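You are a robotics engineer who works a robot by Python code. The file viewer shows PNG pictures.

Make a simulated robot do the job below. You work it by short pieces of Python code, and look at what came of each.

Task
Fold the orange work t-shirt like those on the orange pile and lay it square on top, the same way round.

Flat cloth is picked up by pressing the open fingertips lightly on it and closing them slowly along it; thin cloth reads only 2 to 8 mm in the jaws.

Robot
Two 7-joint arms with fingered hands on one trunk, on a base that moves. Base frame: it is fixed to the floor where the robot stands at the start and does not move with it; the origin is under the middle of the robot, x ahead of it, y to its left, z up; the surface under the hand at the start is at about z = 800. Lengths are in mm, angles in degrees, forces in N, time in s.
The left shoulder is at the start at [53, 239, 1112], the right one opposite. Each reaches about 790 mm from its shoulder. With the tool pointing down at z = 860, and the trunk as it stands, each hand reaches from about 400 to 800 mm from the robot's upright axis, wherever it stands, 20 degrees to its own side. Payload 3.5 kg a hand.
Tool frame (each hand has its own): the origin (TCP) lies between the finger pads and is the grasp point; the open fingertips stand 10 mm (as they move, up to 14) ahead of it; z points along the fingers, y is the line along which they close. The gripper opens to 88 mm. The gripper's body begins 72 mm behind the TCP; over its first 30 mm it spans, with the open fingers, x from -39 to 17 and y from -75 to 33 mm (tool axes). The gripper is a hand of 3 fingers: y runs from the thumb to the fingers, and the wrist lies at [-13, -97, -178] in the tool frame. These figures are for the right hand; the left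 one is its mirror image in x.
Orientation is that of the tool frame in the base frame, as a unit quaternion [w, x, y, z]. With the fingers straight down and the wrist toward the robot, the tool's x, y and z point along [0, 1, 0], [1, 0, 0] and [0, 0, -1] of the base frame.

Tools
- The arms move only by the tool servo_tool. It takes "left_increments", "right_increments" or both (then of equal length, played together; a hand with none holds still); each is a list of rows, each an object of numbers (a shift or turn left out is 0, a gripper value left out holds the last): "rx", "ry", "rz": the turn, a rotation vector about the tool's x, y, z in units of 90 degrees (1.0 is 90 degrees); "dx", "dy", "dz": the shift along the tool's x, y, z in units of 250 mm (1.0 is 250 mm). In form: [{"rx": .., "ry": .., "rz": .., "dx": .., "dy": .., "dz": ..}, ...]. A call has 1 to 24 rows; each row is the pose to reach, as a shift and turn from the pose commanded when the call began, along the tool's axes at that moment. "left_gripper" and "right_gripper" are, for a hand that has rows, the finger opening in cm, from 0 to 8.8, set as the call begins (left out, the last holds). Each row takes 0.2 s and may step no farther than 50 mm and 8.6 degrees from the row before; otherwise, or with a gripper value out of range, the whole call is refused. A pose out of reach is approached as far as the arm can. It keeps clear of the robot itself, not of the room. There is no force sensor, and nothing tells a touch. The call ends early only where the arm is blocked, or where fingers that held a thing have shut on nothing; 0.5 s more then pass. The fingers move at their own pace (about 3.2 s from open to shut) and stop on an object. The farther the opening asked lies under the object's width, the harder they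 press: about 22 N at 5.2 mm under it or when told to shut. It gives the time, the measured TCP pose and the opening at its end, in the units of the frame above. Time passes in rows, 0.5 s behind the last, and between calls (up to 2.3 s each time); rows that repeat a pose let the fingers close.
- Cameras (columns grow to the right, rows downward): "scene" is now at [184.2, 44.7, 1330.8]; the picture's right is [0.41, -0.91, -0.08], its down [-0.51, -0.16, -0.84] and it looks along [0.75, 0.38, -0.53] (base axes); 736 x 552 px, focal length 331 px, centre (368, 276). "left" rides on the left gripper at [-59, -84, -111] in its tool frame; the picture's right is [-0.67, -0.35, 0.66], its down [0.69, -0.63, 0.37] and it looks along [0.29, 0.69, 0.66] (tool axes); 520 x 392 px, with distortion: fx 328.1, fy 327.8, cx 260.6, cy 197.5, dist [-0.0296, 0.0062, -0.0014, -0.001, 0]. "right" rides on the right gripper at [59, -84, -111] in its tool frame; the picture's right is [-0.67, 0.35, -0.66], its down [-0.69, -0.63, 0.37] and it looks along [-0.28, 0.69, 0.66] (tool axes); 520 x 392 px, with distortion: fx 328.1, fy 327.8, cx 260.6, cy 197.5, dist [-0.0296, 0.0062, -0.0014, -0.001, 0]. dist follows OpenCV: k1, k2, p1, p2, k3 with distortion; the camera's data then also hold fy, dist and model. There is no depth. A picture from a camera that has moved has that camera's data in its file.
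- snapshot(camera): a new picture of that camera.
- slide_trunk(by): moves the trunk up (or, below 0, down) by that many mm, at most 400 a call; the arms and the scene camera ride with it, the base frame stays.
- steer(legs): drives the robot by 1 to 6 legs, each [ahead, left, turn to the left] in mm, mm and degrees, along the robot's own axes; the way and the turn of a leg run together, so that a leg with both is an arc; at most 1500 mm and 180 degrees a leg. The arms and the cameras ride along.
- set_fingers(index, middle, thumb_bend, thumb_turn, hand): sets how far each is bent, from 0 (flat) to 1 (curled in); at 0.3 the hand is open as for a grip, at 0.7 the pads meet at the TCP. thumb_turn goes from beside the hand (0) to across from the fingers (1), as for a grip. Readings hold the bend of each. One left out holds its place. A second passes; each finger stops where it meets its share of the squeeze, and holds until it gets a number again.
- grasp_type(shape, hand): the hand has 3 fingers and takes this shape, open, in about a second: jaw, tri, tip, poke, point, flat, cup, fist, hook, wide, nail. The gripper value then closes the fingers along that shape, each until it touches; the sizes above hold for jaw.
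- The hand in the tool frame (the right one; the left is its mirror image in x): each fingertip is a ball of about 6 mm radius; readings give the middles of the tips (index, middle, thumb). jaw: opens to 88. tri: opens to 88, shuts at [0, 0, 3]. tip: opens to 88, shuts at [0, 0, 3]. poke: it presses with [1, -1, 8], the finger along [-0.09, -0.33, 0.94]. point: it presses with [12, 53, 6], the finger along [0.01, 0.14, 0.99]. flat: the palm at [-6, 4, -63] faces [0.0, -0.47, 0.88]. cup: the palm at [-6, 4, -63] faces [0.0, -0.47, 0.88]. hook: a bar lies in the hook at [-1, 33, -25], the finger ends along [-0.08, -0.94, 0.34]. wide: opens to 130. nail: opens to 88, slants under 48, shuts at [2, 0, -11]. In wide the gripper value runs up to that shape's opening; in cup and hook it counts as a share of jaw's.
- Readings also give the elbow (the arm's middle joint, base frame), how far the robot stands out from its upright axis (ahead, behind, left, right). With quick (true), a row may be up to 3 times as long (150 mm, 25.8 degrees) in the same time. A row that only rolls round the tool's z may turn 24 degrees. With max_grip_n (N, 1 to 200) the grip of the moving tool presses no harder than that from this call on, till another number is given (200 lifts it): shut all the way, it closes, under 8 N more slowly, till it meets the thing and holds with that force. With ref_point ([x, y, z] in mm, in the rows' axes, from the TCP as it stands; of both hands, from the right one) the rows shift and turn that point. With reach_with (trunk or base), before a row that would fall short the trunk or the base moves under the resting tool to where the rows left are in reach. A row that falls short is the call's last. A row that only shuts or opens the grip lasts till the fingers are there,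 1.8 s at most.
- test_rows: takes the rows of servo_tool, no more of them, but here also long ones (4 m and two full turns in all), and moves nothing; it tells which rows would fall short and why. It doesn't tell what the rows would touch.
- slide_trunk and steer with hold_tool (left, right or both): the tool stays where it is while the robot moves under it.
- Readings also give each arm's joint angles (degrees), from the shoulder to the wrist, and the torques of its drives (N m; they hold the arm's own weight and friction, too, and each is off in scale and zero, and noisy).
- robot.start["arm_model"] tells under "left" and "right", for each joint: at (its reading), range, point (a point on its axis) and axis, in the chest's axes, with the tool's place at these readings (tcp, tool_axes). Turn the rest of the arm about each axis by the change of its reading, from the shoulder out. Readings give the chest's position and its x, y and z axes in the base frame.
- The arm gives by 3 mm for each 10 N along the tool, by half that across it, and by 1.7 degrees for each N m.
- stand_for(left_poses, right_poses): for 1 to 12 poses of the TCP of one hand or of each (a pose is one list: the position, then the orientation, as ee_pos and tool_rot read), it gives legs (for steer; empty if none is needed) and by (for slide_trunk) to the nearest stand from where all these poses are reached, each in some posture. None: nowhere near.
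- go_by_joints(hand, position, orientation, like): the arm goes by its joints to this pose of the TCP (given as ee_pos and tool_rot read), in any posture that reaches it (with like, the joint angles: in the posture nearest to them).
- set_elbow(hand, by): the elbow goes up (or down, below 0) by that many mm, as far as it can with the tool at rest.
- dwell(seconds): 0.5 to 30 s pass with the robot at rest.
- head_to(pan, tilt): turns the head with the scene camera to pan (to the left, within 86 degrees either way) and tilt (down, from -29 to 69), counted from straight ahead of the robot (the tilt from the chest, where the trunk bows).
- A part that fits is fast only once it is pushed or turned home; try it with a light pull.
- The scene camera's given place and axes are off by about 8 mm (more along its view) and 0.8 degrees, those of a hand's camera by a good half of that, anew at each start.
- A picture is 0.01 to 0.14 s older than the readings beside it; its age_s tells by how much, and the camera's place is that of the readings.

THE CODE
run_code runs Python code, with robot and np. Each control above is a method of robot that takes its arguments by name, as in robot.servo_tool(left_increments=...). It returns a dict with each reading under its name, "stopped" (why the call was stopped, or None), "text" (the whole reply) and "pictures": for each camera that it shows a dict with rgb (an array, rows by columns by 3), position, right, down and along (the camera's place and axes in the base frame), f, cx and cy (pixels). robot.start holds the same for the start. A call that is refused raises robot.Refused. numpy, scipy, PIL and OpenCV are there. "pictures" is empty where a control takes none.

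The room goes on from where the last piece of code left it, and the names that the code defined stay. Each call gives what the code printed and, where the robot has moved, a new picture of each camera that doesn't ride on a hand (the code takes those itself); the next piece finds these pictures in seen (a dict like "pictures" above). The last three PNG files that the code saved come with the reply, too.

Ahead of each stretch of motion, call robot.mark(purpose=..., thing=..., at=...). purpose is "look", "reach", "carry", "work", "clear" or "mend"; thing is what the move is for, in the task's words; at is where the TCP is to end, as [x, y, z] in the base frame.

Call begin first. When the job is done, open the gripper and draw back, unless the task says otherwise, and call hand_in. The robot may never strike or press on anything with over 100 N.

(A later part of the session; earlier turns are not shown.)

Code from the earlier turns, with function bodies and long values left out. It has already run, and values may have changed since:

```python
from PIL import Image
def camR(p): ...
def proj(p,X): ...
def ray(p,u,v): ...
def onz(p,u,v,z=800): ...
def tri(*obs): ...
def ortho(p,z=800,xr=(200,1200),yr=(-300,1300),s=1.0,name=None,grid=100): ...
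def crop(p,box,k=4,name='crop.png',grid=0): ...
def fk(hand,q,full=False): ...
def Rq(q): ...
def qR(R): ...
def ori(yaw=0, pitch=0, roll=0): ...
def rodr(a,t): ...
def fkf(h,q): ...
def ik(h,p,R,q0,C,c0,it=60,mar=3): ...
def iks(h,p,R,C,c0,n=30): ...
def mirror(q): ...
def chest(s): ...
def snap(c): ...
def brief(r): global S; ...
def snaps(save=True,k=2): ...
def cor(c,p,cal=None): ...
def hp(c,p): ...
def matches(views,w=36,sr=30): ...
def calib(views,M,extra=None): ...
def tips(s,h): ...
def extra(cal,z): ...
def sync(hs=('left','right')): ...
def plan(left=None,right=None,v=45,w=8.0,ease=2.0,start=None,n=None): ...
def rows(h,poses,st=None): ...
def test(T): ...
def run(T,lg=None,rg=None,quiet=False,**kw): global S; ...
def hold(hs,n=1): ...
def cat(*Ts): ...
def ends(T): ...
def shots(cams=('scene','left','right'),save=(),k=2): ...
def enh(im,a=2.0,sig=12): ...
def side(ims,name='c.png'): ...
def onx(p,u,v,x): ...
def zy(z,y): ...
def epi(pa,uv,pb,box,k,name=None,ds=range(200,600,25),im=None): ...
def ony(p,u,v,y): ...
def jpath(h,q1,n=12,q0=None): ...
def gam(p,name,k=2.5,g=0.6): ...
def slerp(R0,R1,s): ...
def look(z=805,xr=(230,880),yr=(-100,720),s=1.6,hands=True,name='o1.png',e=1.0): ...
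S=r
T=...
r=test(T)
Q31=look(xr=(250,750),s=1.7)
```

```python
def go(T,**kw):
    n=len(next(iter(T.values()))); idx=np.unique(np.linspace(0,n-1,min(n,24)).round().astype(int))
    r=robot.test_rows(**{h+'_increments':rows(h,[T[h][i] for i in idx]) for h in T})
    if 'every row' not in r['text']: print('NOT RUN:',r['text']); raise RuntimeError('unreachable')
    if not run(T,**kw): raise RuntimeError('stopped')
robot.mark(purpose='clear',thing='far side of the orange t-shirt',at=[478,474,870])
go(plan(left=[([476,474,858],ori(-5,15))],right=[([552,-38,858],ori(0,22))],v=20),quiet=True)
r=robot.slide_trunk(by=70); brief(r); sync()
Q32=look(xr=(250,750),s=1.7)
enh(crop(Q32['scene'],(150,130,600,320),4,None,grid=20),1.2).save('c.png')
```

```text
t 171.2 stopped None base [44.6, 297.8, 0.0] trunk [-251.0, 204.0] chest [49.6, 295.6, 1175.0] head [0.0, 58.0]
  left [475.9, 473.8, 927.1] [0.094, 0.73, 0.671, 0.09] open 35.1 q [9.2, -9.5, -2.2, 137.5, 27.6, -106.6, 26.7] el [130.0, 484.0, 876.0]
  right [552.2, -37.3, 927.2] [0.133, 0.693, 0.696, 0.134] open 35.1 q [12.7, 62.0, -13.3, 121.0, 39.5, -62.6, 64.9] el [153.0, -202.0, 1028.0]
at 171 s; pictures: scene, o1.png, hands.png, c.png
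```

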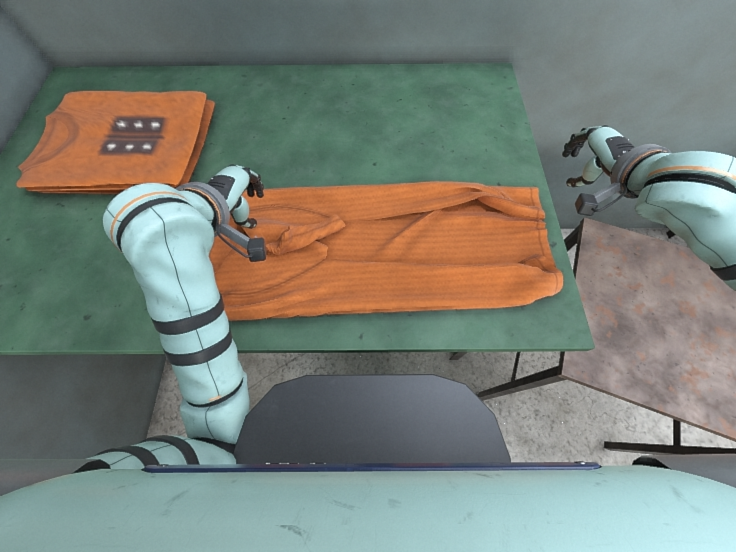

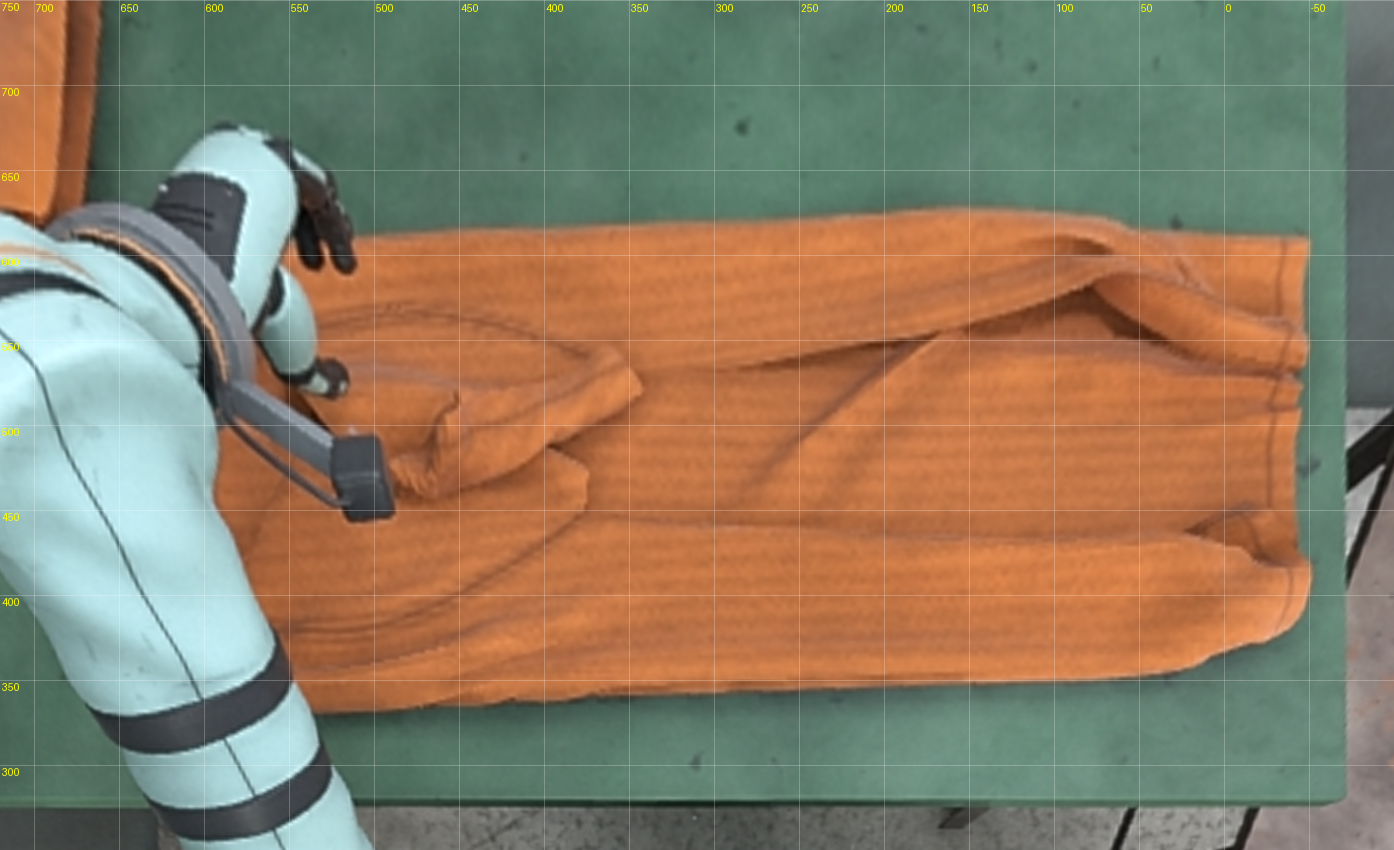

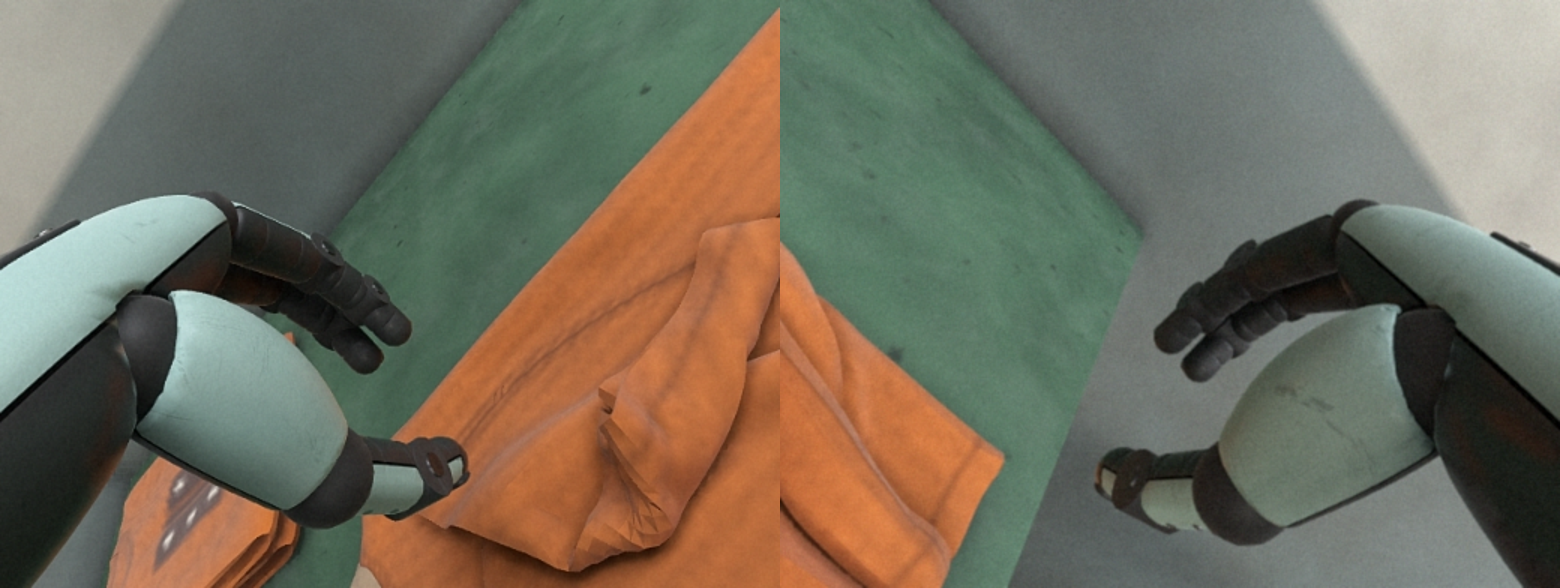

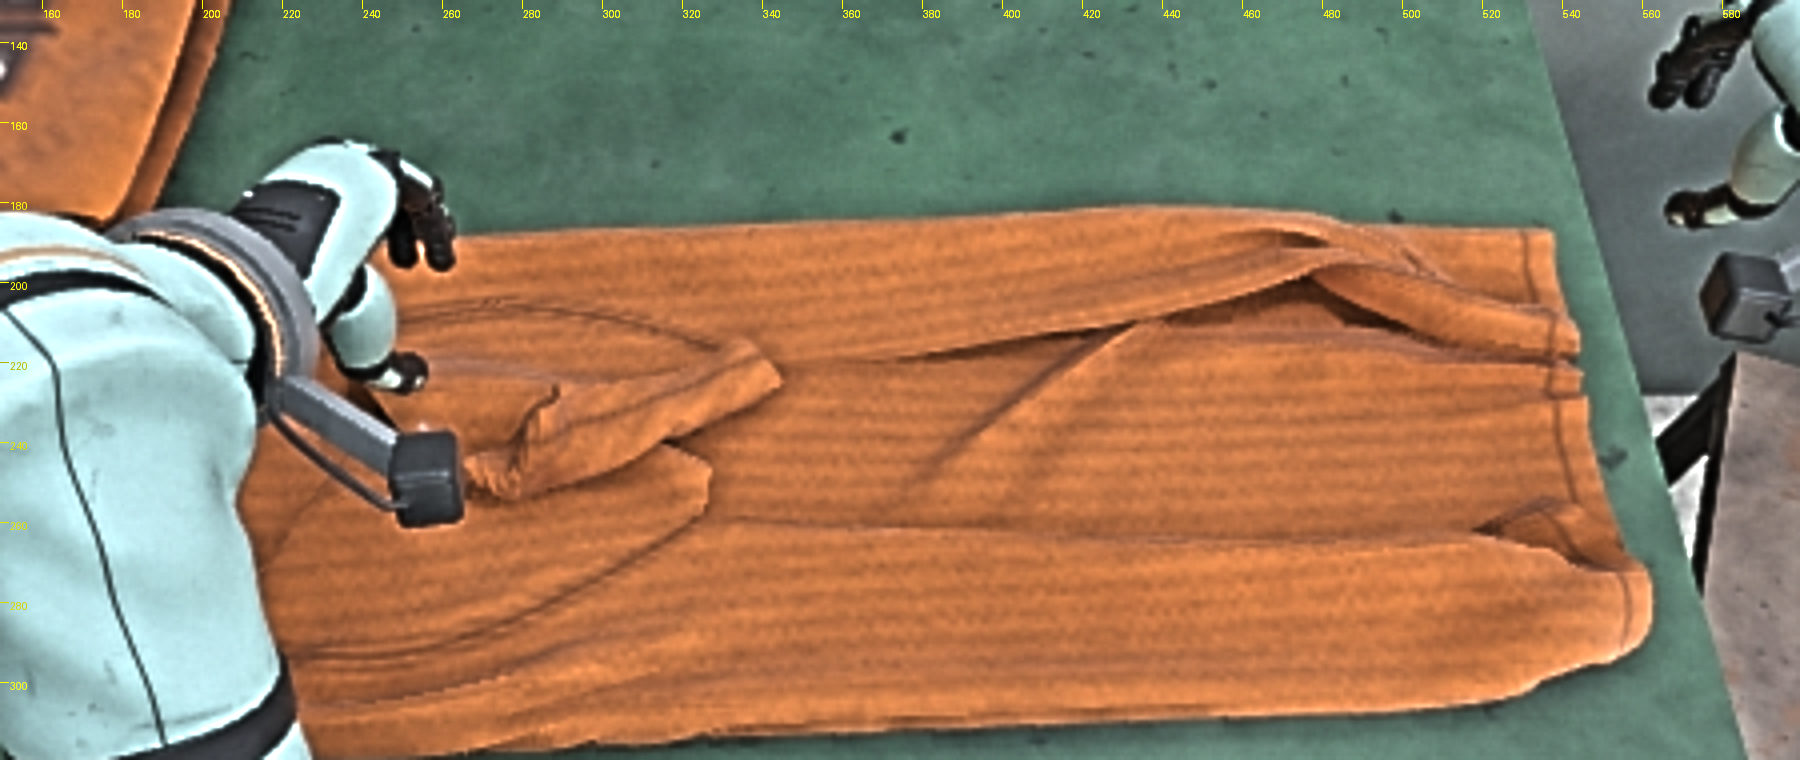

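```python
print('cuff tip',tri((Q32['left'],403,259),(Q32['scene'],288.5,226),(Q31['left'],271,160)))
print('cuff corner',tri((Q32['left'],470,154),(Q32['scene'],335,214)))
print('cuff low',tri((Q32['left'],380,381),(Q31['left'],250,284)))
print('seam',tri((Q31['right'],46,35),(Q32['scene'],478,198)))
robot.mark(purpose='reach',thing='doubled cuff and seam of the orange t-shirt',at=[500,450,835])
C,c0=chest(S)
r=robot.set_elbow(hand='left',by=170); brief(r); sync()
side([enh(crop(Q31['right'],(0,0,290,330),3,None,grid=20),1.2),enh(crop(Q32['left'],(270,130,520,392),3.7,None,grid=20),1.2)])
```

```text
cuff tip (array([488.59888105, 439.70551281, 852.09559391]), [1.3633216702745972, 1.5051617755745268, 2.859155018266372])
cuff corner (array([535.15051928, 360.58121342, 822.51144334]), [0.6033092466564103, 0.6033092466565614])
cuff low (array([458.71451065, 490.32218081, 830.37396542]), [4.336407233827515, 4.336407233827584])
seam (array([565.24605647,  85.34645637, 827.07206327]), [1.0096616518730228, 1.0096616518730988])
t 173.1 stopped None base [44.7, 297.8, 0.0] trunk [-251.0, 204.0] chest [50.7, 296.4, 1174.4] head [0.0, 58.0]
  left [475.7, 474.1, 928.1] [0.094, 0.73, 0.671, 0.09] open 35.1 q [36.2, 59.1, -45.9, 139.5, 44.0, -98.4, 100.4] el [242.0, 767.0, 1040.0]
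  right [552.4, -37.0, 928.4] [0.134, 0.693, 0.696, 0.133] open 35.1 q [12.6, 62.3, -13.0, 121.3, 39.7, -62.7, 65.0] el [153.0, -203.0, 1029.0]
at 173 s; pictures: scene, c.png
```

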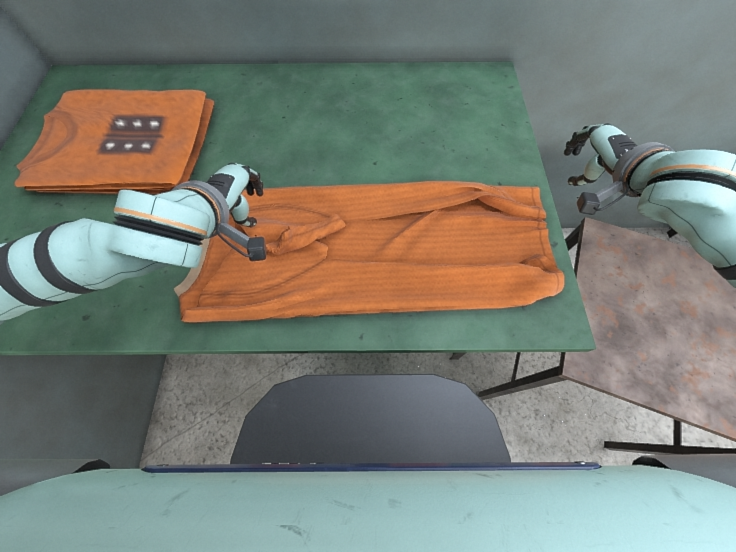

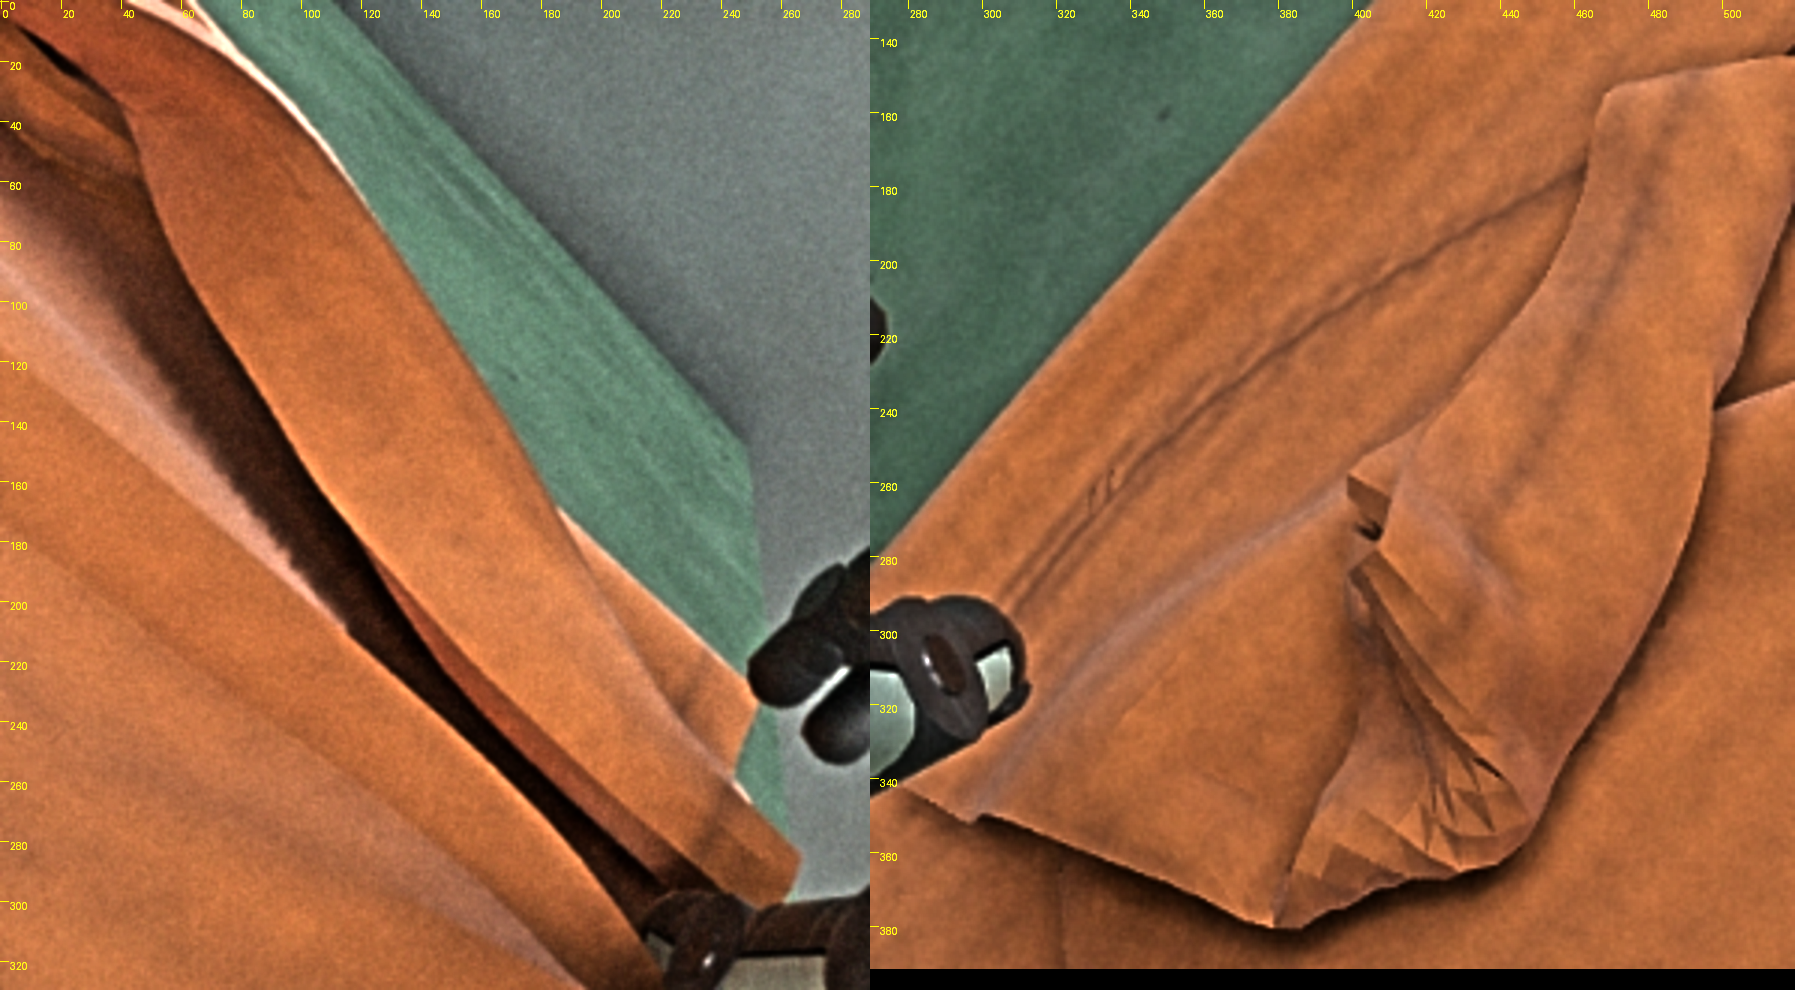

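```python
for uv in [(80,25),(110,55),(150,112)]:
    print([( (Q31['right']['position']+ray(Q31['right'],*uv)*s_).round().tolist(),proj(Q32['scene'],Q31['right']['position']+ray(Q31['right'],*uv)*s_).round().tolist()) for s_ in (150,165,180,195)])
robot.mark(purpose='reach',thing='doubled cuff and seam of the orange t-shirt',at=[492,433,840])
go(plan(left=[([492,436,885],ori(-10,0)),([492,433,841],ori(-10,0))],right=[([575,55,880],ori(0,0)),([578,60,829],ori(0,0))],v=28),lg=4.2,rg=4.2)
Q33=shots(); side([Image.fromarray(Q33[h]['rgb']).resize((780,588),Image.BICUBIC) for h in('left','right')],'hands.png')
```

```text
[([558.0, 77.0, 840.0], [484.0, 197.0]), ([572.0, 82.0, 837.0], [480.0, 192.0]), ([586.0, 88.0, 834.0], [476.0, 188.0]), ([600.0, 93.0, 831.0], [472.0, 183.0])]
[([562.0, 65.0, 840.0], [491.0, 195.0]), ([577.0, 68.0, 836.0], [487.0, 190.0]), ([591.0, 72.0, 833.0], [483.0, 186.0]), ([605.0, 76.0, 830.0], [480.0, 181.0])]
[([566.0, 40.0, 834.0], [502.0, 196.0]), ([580.0, 41.0, 830.0], [500.0, 191.0]), ([595.0, 43.0, 827.0], [497.0, 186.0]), ([609.0, 44.0, 823.0], [494.0, 182.0])]
t 175.5 stopped None base [44.7, 297.8, 0.0] trunk [-251.0, 204.0] chest [51.2, 296.7, 1175.0] head [0.0, 58.0]
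  left [492.3, 433.0, 840.6] [0.002, 0.767, 0.642, 0.0] open 41.8 q [40.9, 48.3, -53.4, 120.6, 50.4, -90.8, 88.9] el [273.0, 723.0, 1011.0]
  right [578.2, 60.0, 829.0] [0.0, 0.706, 0.708, 0.001] open 42.3 q [33.0, 44.6, -32.2, 102.4, 51.0, -83.5, 68.2] el [250.0, -126.0, 986.0]
  ! left joints allow a turn about the tool's z of: [290.0, -80.0]
  ! right joints allow a turn about the tool's z of: [130.0, -160.0]
at 176 s; pictures: scene, hands.png
```

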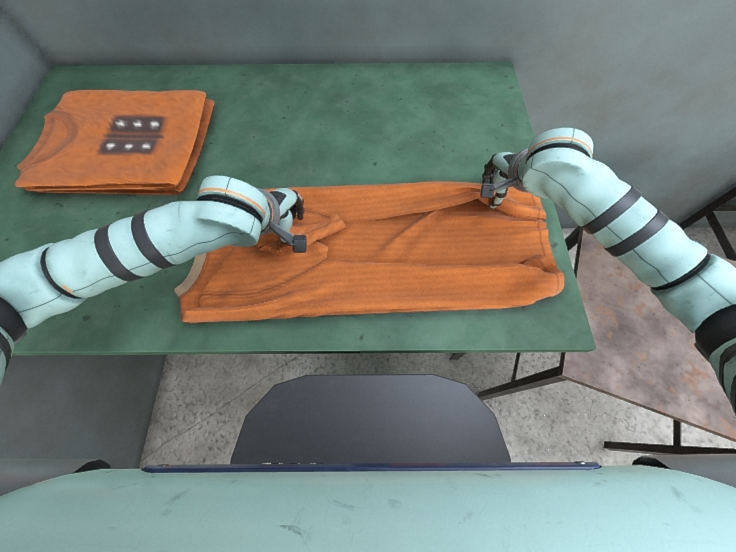

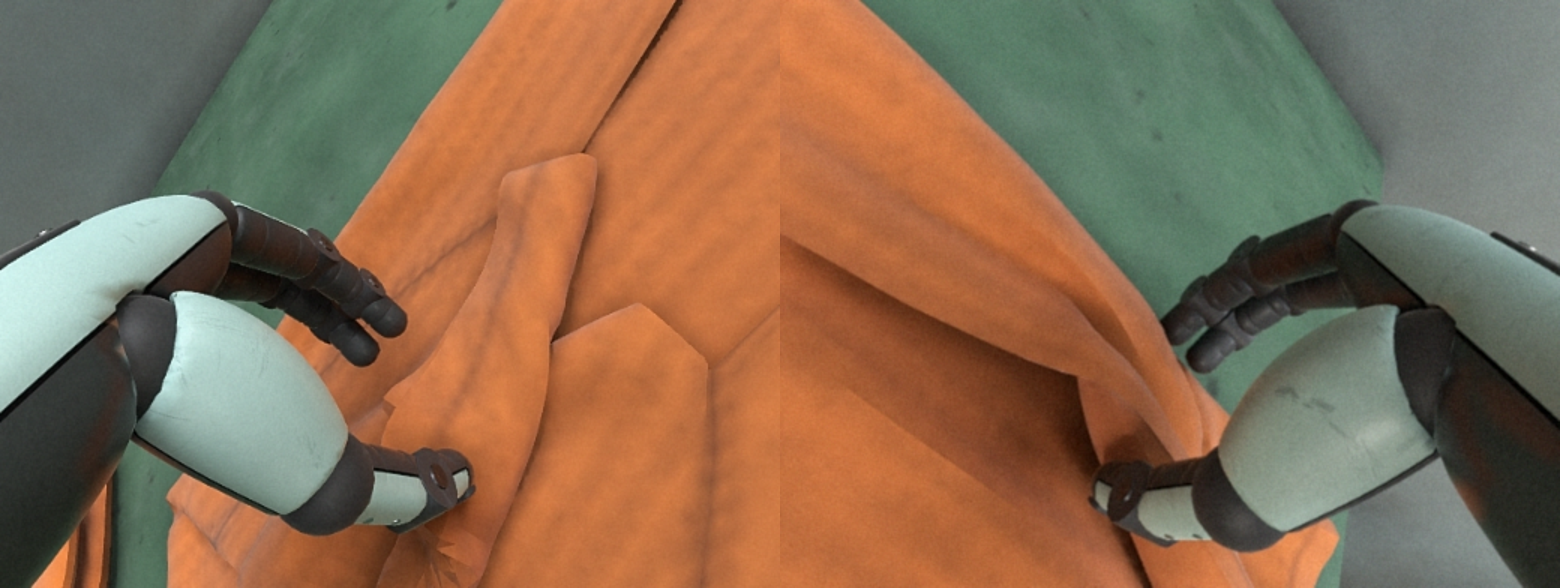

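```python
print('kink',tri((Q33['right'],197,250),(Q32['scene'],478,199.5)),tri((Q33['right'],197,250),(Q31['right'],42,35)))
print('groove',tri((Q33['right'],195,198),(Q32['scene'],466,188)))
enh(crop(Q33['right'],(60,100,340,392),3.7,None,grid=20),1.2).save('c.png')
```

```text
kink (array([573.36900696,  80.87476876, 813.9467124 ]), [1.4023956538394224, 1.4023956538393587]) (array([566.06643899,  86.73490062, 825.50352269]), [0.8911098865732158, 0.8911098865732379])
groove (array([610.99985499,  93.83905368, 797.63487665]), [3.0054146743395562, 3.0054146743394012])
at 176 s; pictures: c.png
```

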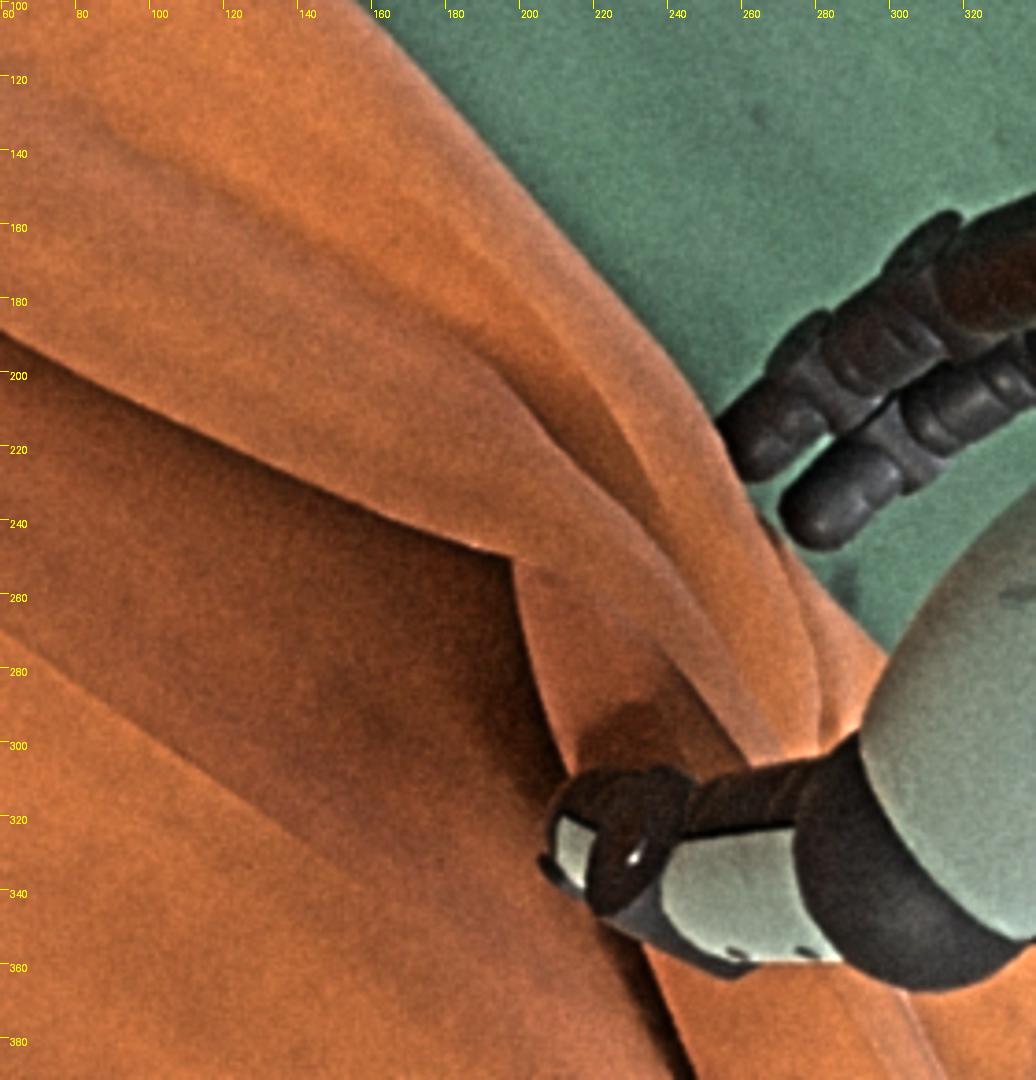

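```python
go(plan(right=[[574,62,846],[562,66,846],[560,68,827]],v=16),rg=3.2,quiet=True)
go(hold(['left','right'],1),lg=0,rg=0,quiet=True)
robot.mark(purpose='work',thing='smooth the far flap of the orange t-shirt',at=[425,440,834])
go(plan(left=[([465,436,862],ori(-10,3)),([428,440,838],ori(-10,6))],right=[([548,66,832],ori(0,6)),([535,64,824],ori(0,12))],v=18))
Q34=look(xr=(250,750),s=1.7)
```

```text
t 181.7 stopped None base [44.7, 297.8, 0.0] trunk [-251.0, 204.0] chest [50.4, 296.8, 1175.3] head [0.0, 58.0]
  left [427.9, 440.3, 837.8] [0.042, 0.766, 0.641, 0.033] open 0.0 q [30.8, 52.1, -56.2, 134.3, 36.0, -93.3, 96.4] el [226.0, 747.0, 998.0]
  right [535.3, 63.4, 824.6] [0.073, 0.705, 0.701, 0.074] open 0.0 q [19.9, 45.9, -31.7, 115.7, 29.9, -75.8, 74.4] el [189.0, -141.0, 964.0]
  ! left joints allow a turn about the tool's z of: [70.0, -80.0]
  ! right joints allow a turn about the tool's z of: [90.0, -50.0]
at 182 s; pictures: scene, o1.png, hands.png
```

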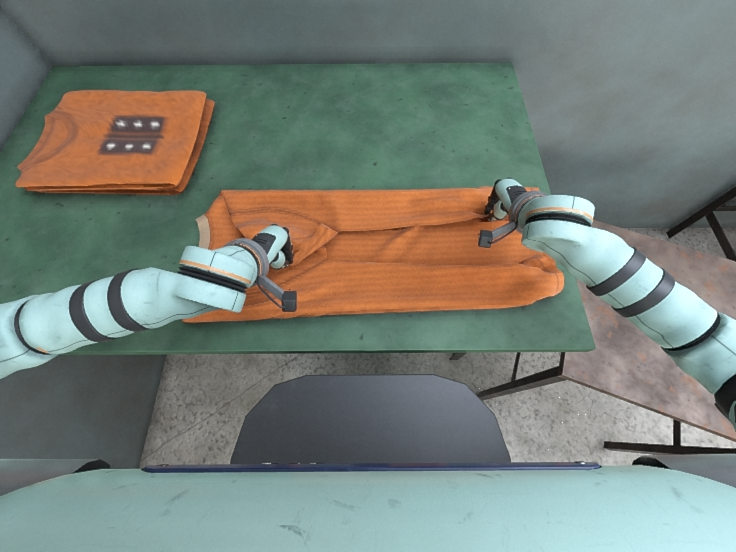

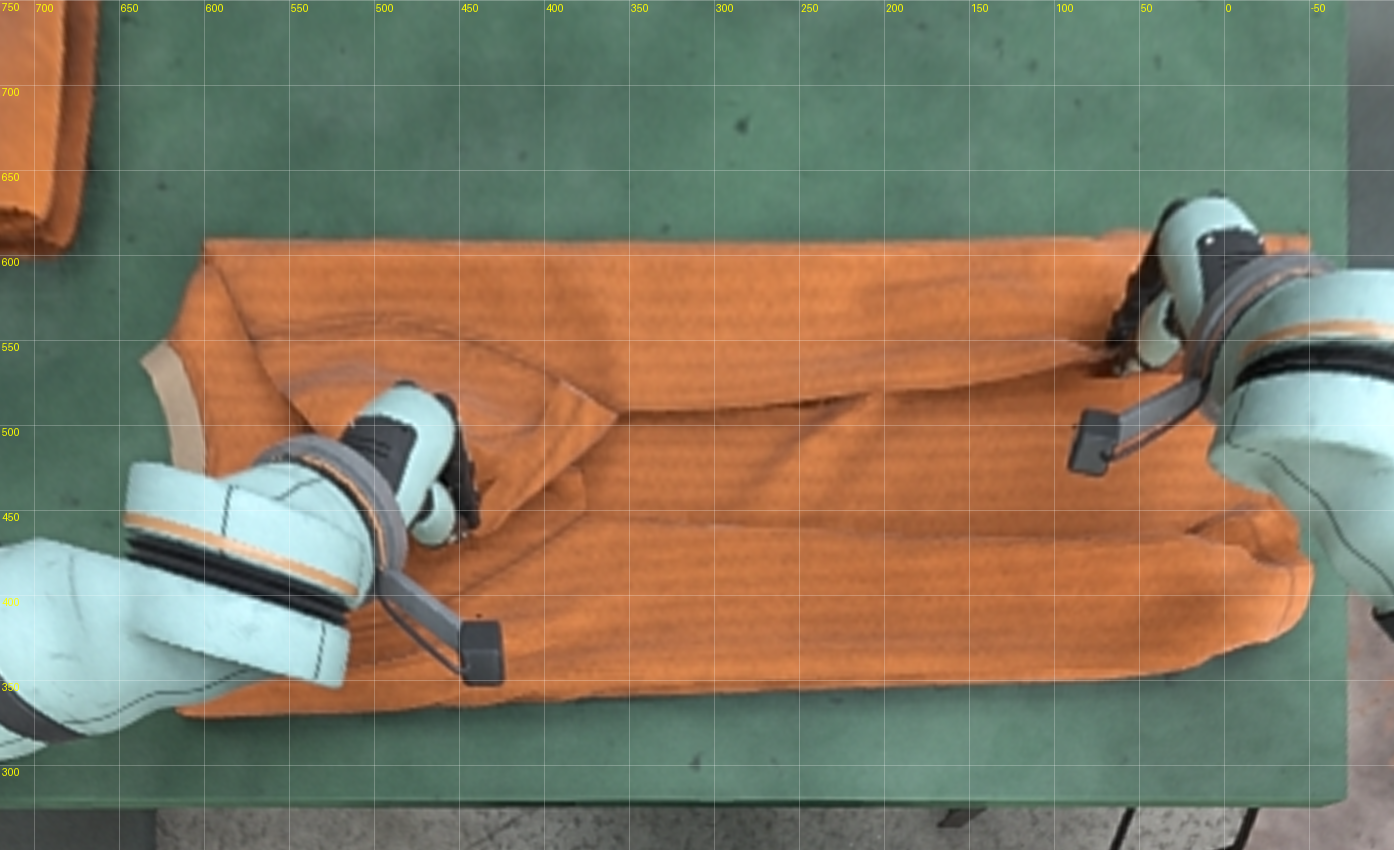

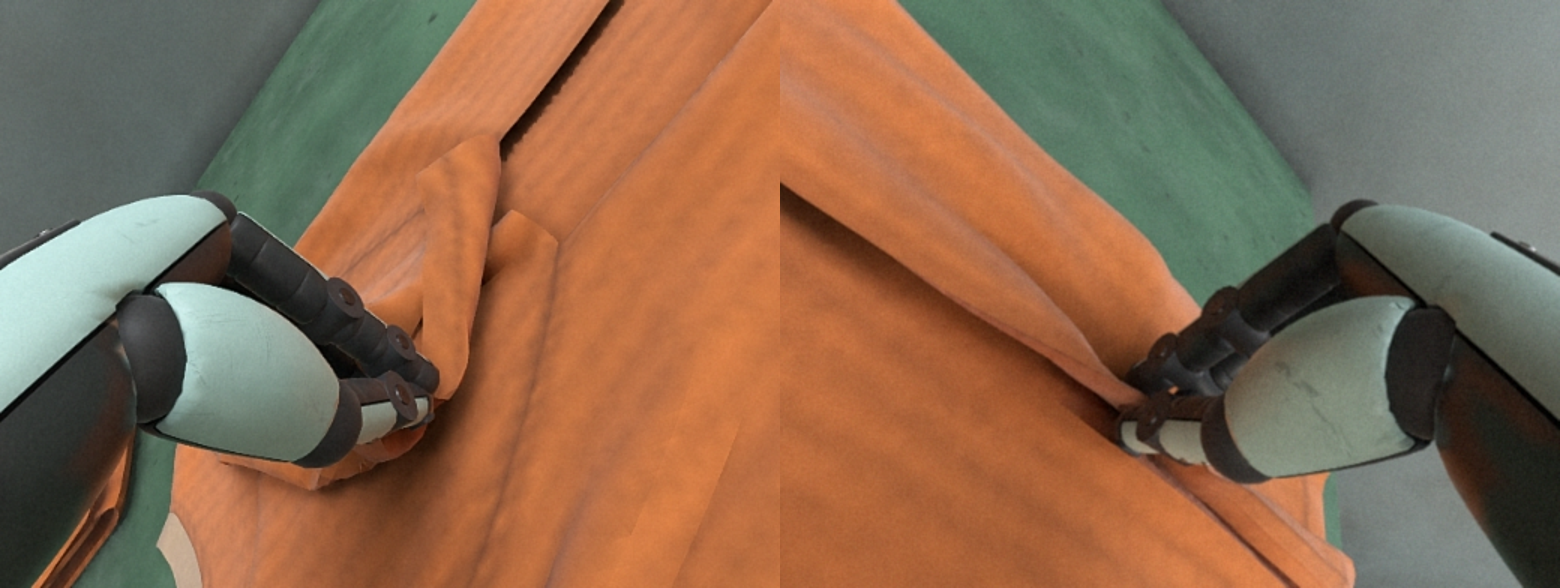

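```python
robot.mark(purpose='clear',thing='far flap of the orange t-shirt',at=[425,430,890])
go(plan(left=[([430,440,830],ori(-10,6))],right=[([537,63,822],ori(0,12))],n=1),lg=2.0,rg=2.0,quiet=True)
go(hold(['left','right'],1),lg=2.0,rg=2.0,quiet=True)
go(plan(left=[([424,438,855],ori(-15,4)),([420,380,905],ori(-35,0))],right=[([534,60,850],ori(5,8)),([560,20,905],ori(30,0))],v=35),lg=3,rg=3)
Q35=look(xr=(250,750),s=1.7)
C,c0=chest(S)
for by in (255,298):
  cc=c0+[0,by-298,0]
  for h,pt,R in [('left',[395,-33,811],ori(-90,0)),('left',[395,-33,811],ori(-75,0)),('right',[580,-33,811],ori(90,0)),('left',[390,280,1100],ori(-90,0)),('right',[580,280,1100],ori(90,0))]:
    q,e,el=ik(h,pt,R,S[h+'_joint angles'],C,cc,it=150); print(by,h,pt,q.round(),round(e,1),el.round())
cc=c0+[0,550-298,0]
for h,pt,R in [('left',[390,280,1100],ori(-90,0)),('right',[580,280,1100],ori(90,0)),('left',[375,608,830],ori(-90,30)),('right',[565,608,830],ori(90,-15)),('right',[565,608,830],ori(90,0))]:
    q,e,el=ik(h,pt,R,S[h+'_joint angles'],C,cc,it=150); print(550,h,pt,q.round(),round(e,1),el.round())
```

```text
t 185.4 stopped None base [44.7, 297.8, 0.0] trunk [-251.0, 204.0] chest [51.0, 296.2, 1175.2] head [0.0, 58.0]
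  left [419.9, 379.6, 904.8] [0.002, 0.887, 0.462, 0.002] open 29.0 q [48.2, 51.3, -55.7, 136.1, 62.8, -91.4, 78.2] el [295.0, 727.0, 1043.0]
  right [559.7, 19.4, 904.1] [0.0, 0.501, 0.866, 0.002] open 30.2 q [36.1, 65.1, -30.8, 105.5, 83.7, -67.6, 27.5] el [236.0, -192.0, 1071.0]
  ! left joints allow a turn about the tool's z of: [300.0, -40.0]
  ! right joints allow a turn about the tool's z of: [90.0, -250.0]
255 left [395, -33, 811] [ 72. -15. -72.  51.  82. -54.  -2.] 0.4 [ 327.  335. 1041.]
255 left [395, -33, 811] [ 70. -14. -73.  58.  64. -56.  26.] 0.0 [ 325.  342. 1031.]
255 right [580, -33, 811] [ 50.  47. -39.  58. 127. -92. -58.] 0.0 [ 312. -161. 1041.]
255 left [390, 280, 1100] [ 80.  53. -46. 124. 125. -85.  23.] 0.0 [ 367.  645. 1182.]
255 right [580, 280, 1100] [  88.   28.  -44.   69.  125. -100.   -3.] 0.0 [ 412.  -13. 1171.]
298 left [395, -33, 811] [ 81. -20. -80.  38.  92. -44.  -6.] 32.9 [ 325.  335. 1103.]
298 left [395, -33, 811] [ 80. -20. -82.  43.  75. -45.  24.] 20.8 [ 324.  335. 1100.]
298 right [580, -33, 811] [ 50.  49. -38.  51. 130. -96. -63.] 0.0 [ 312. -123. 1048.]
298 left [390, 280, 1100] [ 83.  44. -47. 120. 121. -87.  29.] 0.0 [ 389.  645. 1176.]
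298 right [580, 280, 1100] [  85.   34.  -43.   73.  129. -101.   -4.] 0.2 [ 406.   -6. 1168.]
550 left [390, 280, 1100] [ 97.  -4. -47.  73. 102. -91.  28.] 0.1 [ 378.  643. 1171.]
550 right [580, 280, 1100] [  74.   62.  -38.   72.  152. -116.  -21.] 0.0 [ 334.  108. 1177.]
550 left [375, 608, 830] [  79.   57. -119.  113.   43.   27.    1.] 0.1 [ 348.  965. 1152.]
550 right [565, 608, 830] [ 71.   8. -55.  52.  96. -84. -17.] 0.0 [ 380.  354. 1054.]
550 right [565, 608, 830] [ 64.  14. -50.  59.  99. -74. -28.] 0.0 [ 369.  314. 1028.]
at 185 s; pictures: scene, o1.png, hands.png
```

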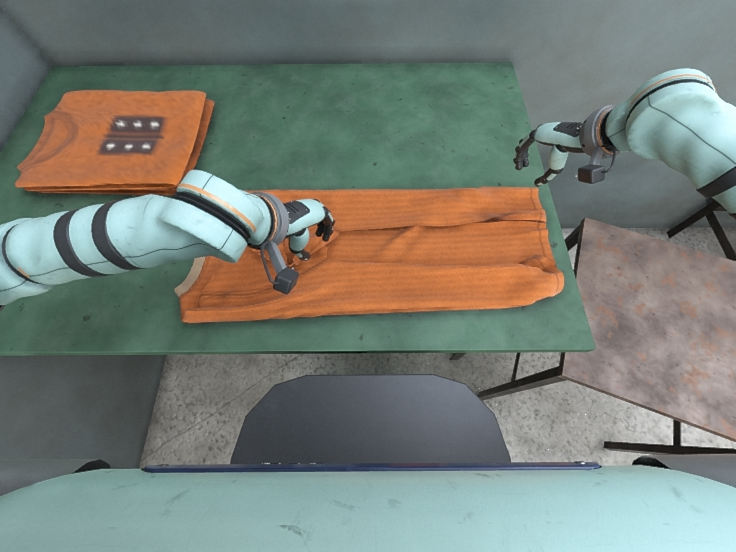

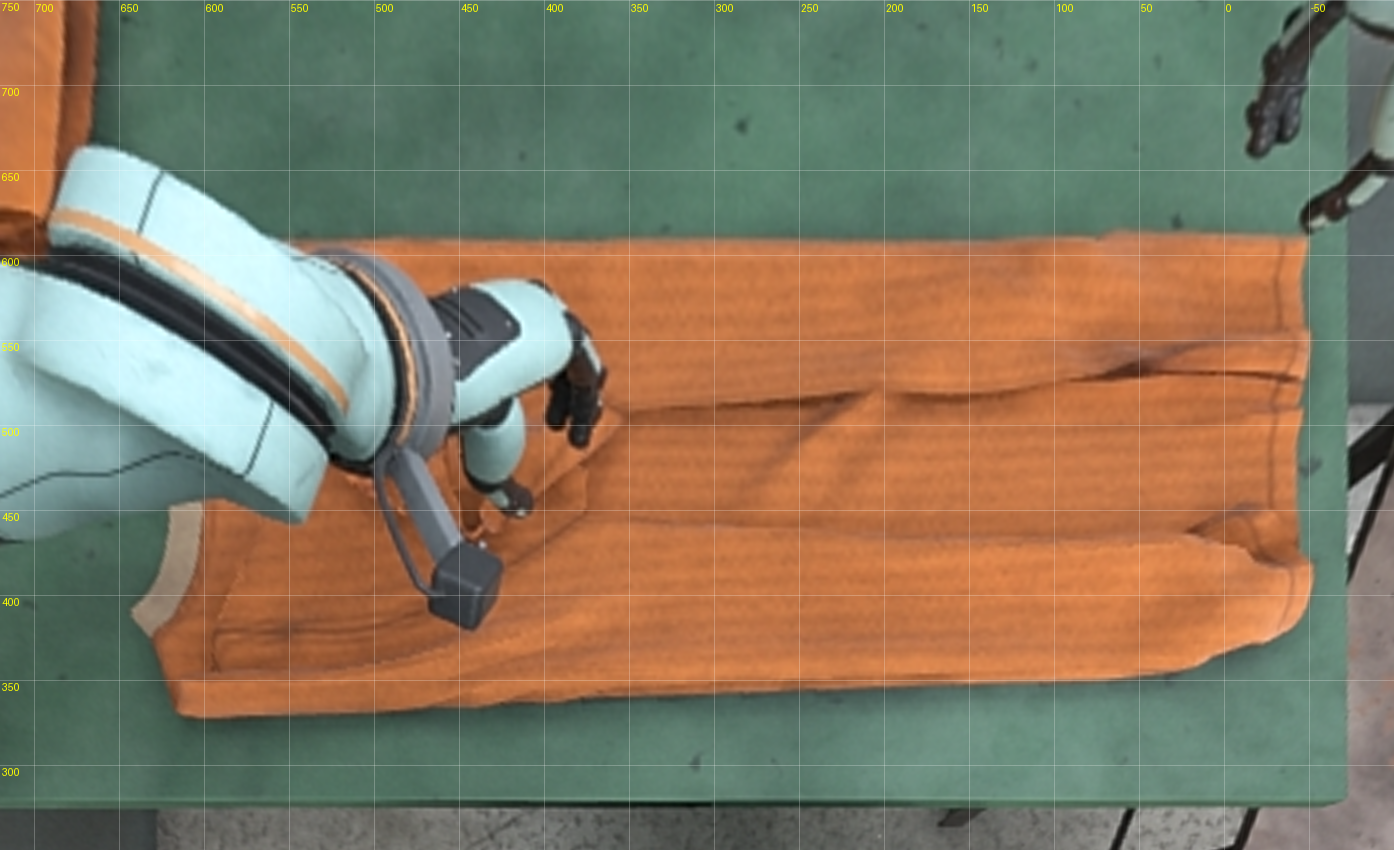

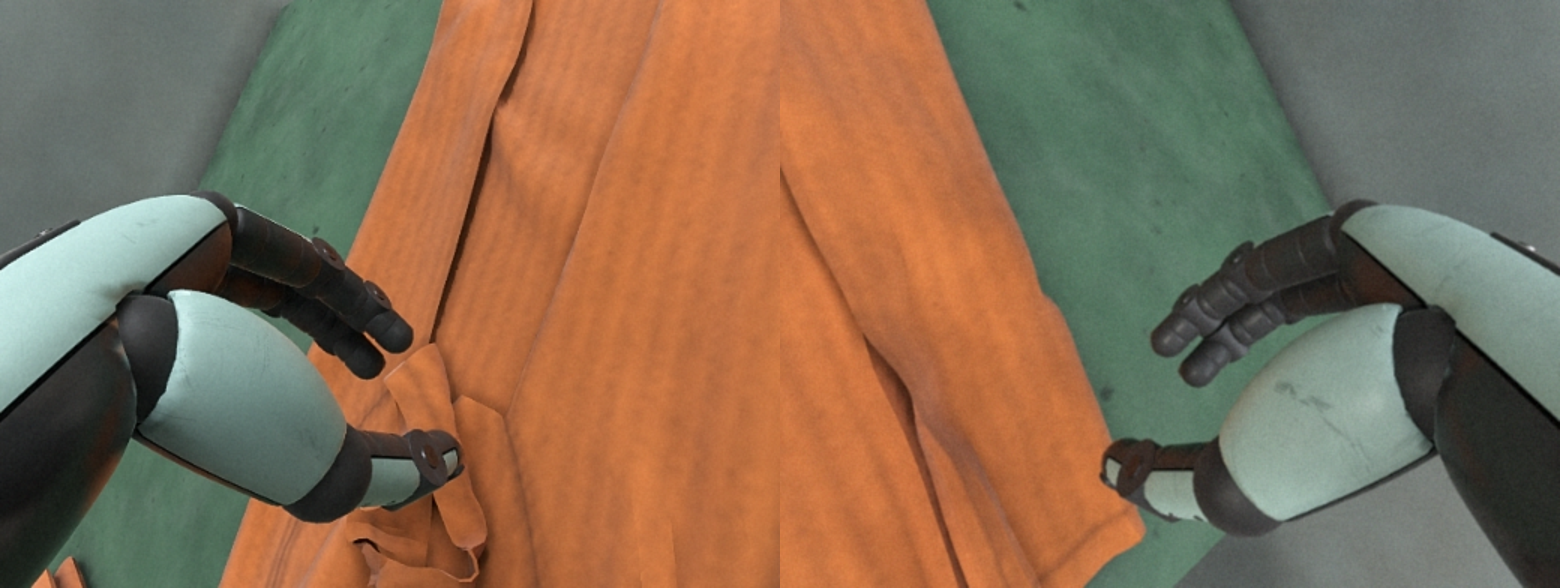

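```python
robot.mark(purpose='reach',thing='hem of the folded orange t-shirt',at=[395,-30,811])
r=robot.steer(legs=[[0,-63,0]]); S=r; sync()
go(plan(left=[([405,120,910],ori(-65,0)),([395,-25,870],ori(-85,0))],right=[([575,-40,895],ori(60,0)),([582,-28,865],ori(85,0))],v=42),lg=4.8,rg=4.8)
Q36=look(xr=(250,750),s=1.7)
```

```text
t 190.3 stopped None base [44.7, 233.3, -0.1] trunk [-251.0, 203.0] chest [52.0, 231.8, 1175.2] head [0.0, 58.0]
  left [394.7, -24.1, 869.9] [-0.001, 0.999, 0.044, -0.002] open 46.1 q [75.3, -4.0, -70.9, 72.8, 77.8, -63.3, 20.9] el [360.0, 360.0, 1059.0]
  right [581.4, -27.1, 866.3] [-0.001, 0.042, 0.999, -0.001] open 46.4 q [48.8, 50.2, -33.8, 71.8, 123.6, -92.5, -41.5] el [304.0, -193.0, 1051.0]
  ! left joints allow a turn about the tool's z of: [40.0, -60.0]
  ! right joints allow a turn about the tool's z of: [140.0, -190.0]
at 190 s; pictures: scene, o1.png, hands.png
```

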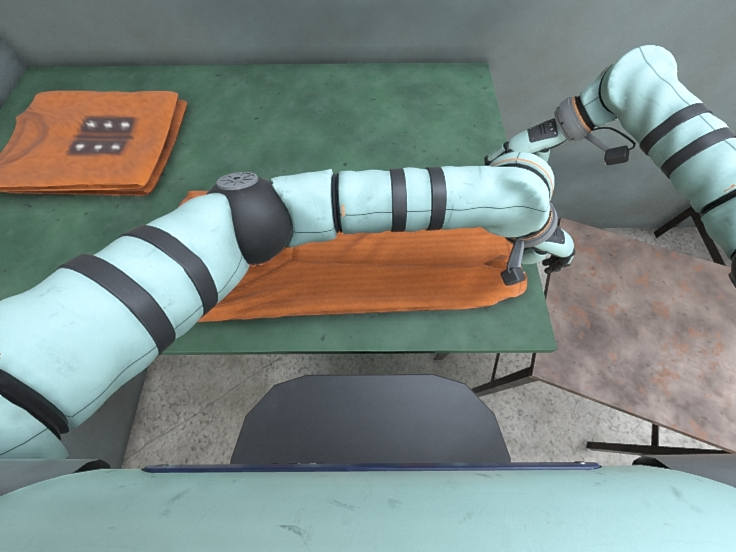

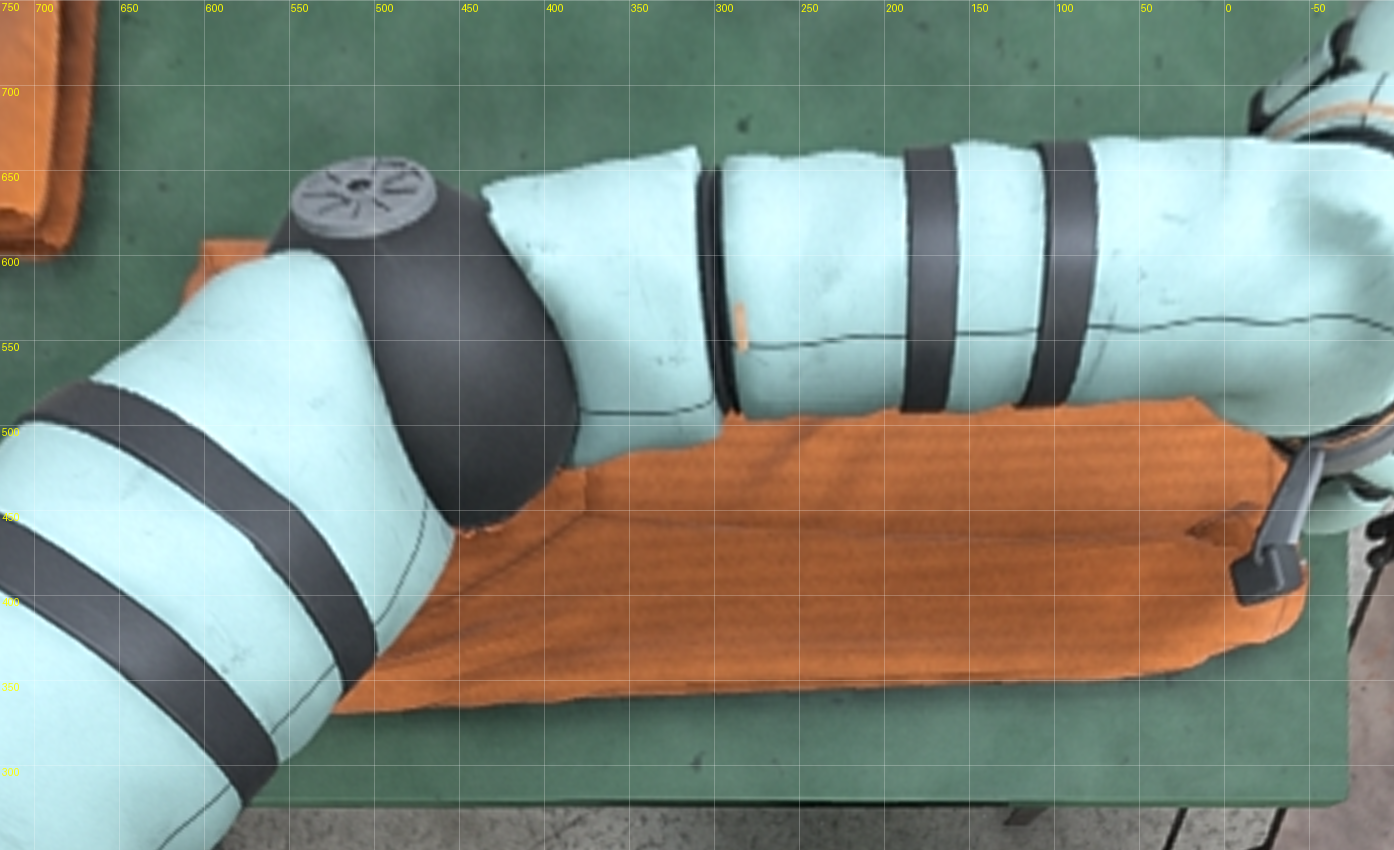

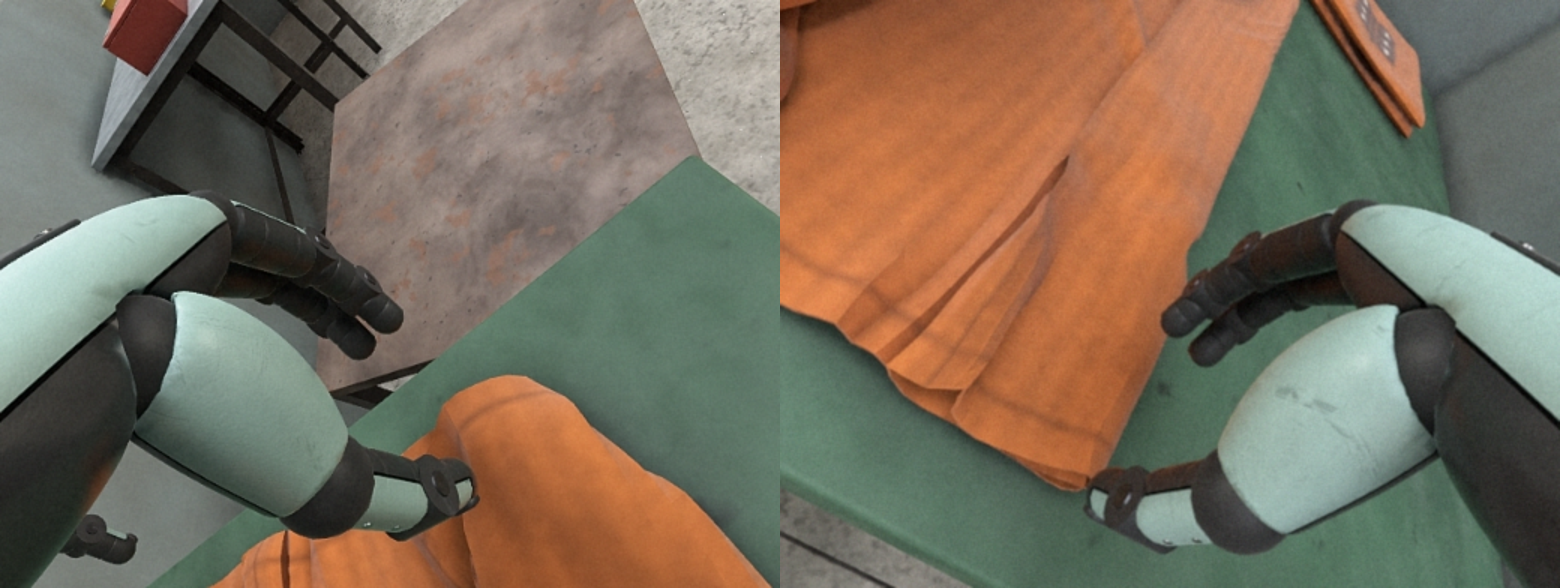

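```python
side([ortho(Q36['left'],z=825,xr=(320,480),yr=(-90,70),s=4.5,grid=20),ortho(Q36['right'],z=810,xr=(490,650),yr=(-90,70),s=4.5,grid=20)])
print(tri((Q36['left'],350,251),(Q35['scene'],562.5,288)),tri((Q36['left'],297,268),(Q35['scene'],561,273)))
```

```text
(array([361.64978339,  -6.88462265, 866.18985471]), [0.6324775311563402, 0.6324775311564398]) (array([431.64339682, -70.39889645, 772.80053529]), [0.30700693155724806, 0.30700693155706293])
at 190 s; pictures: c.png
```

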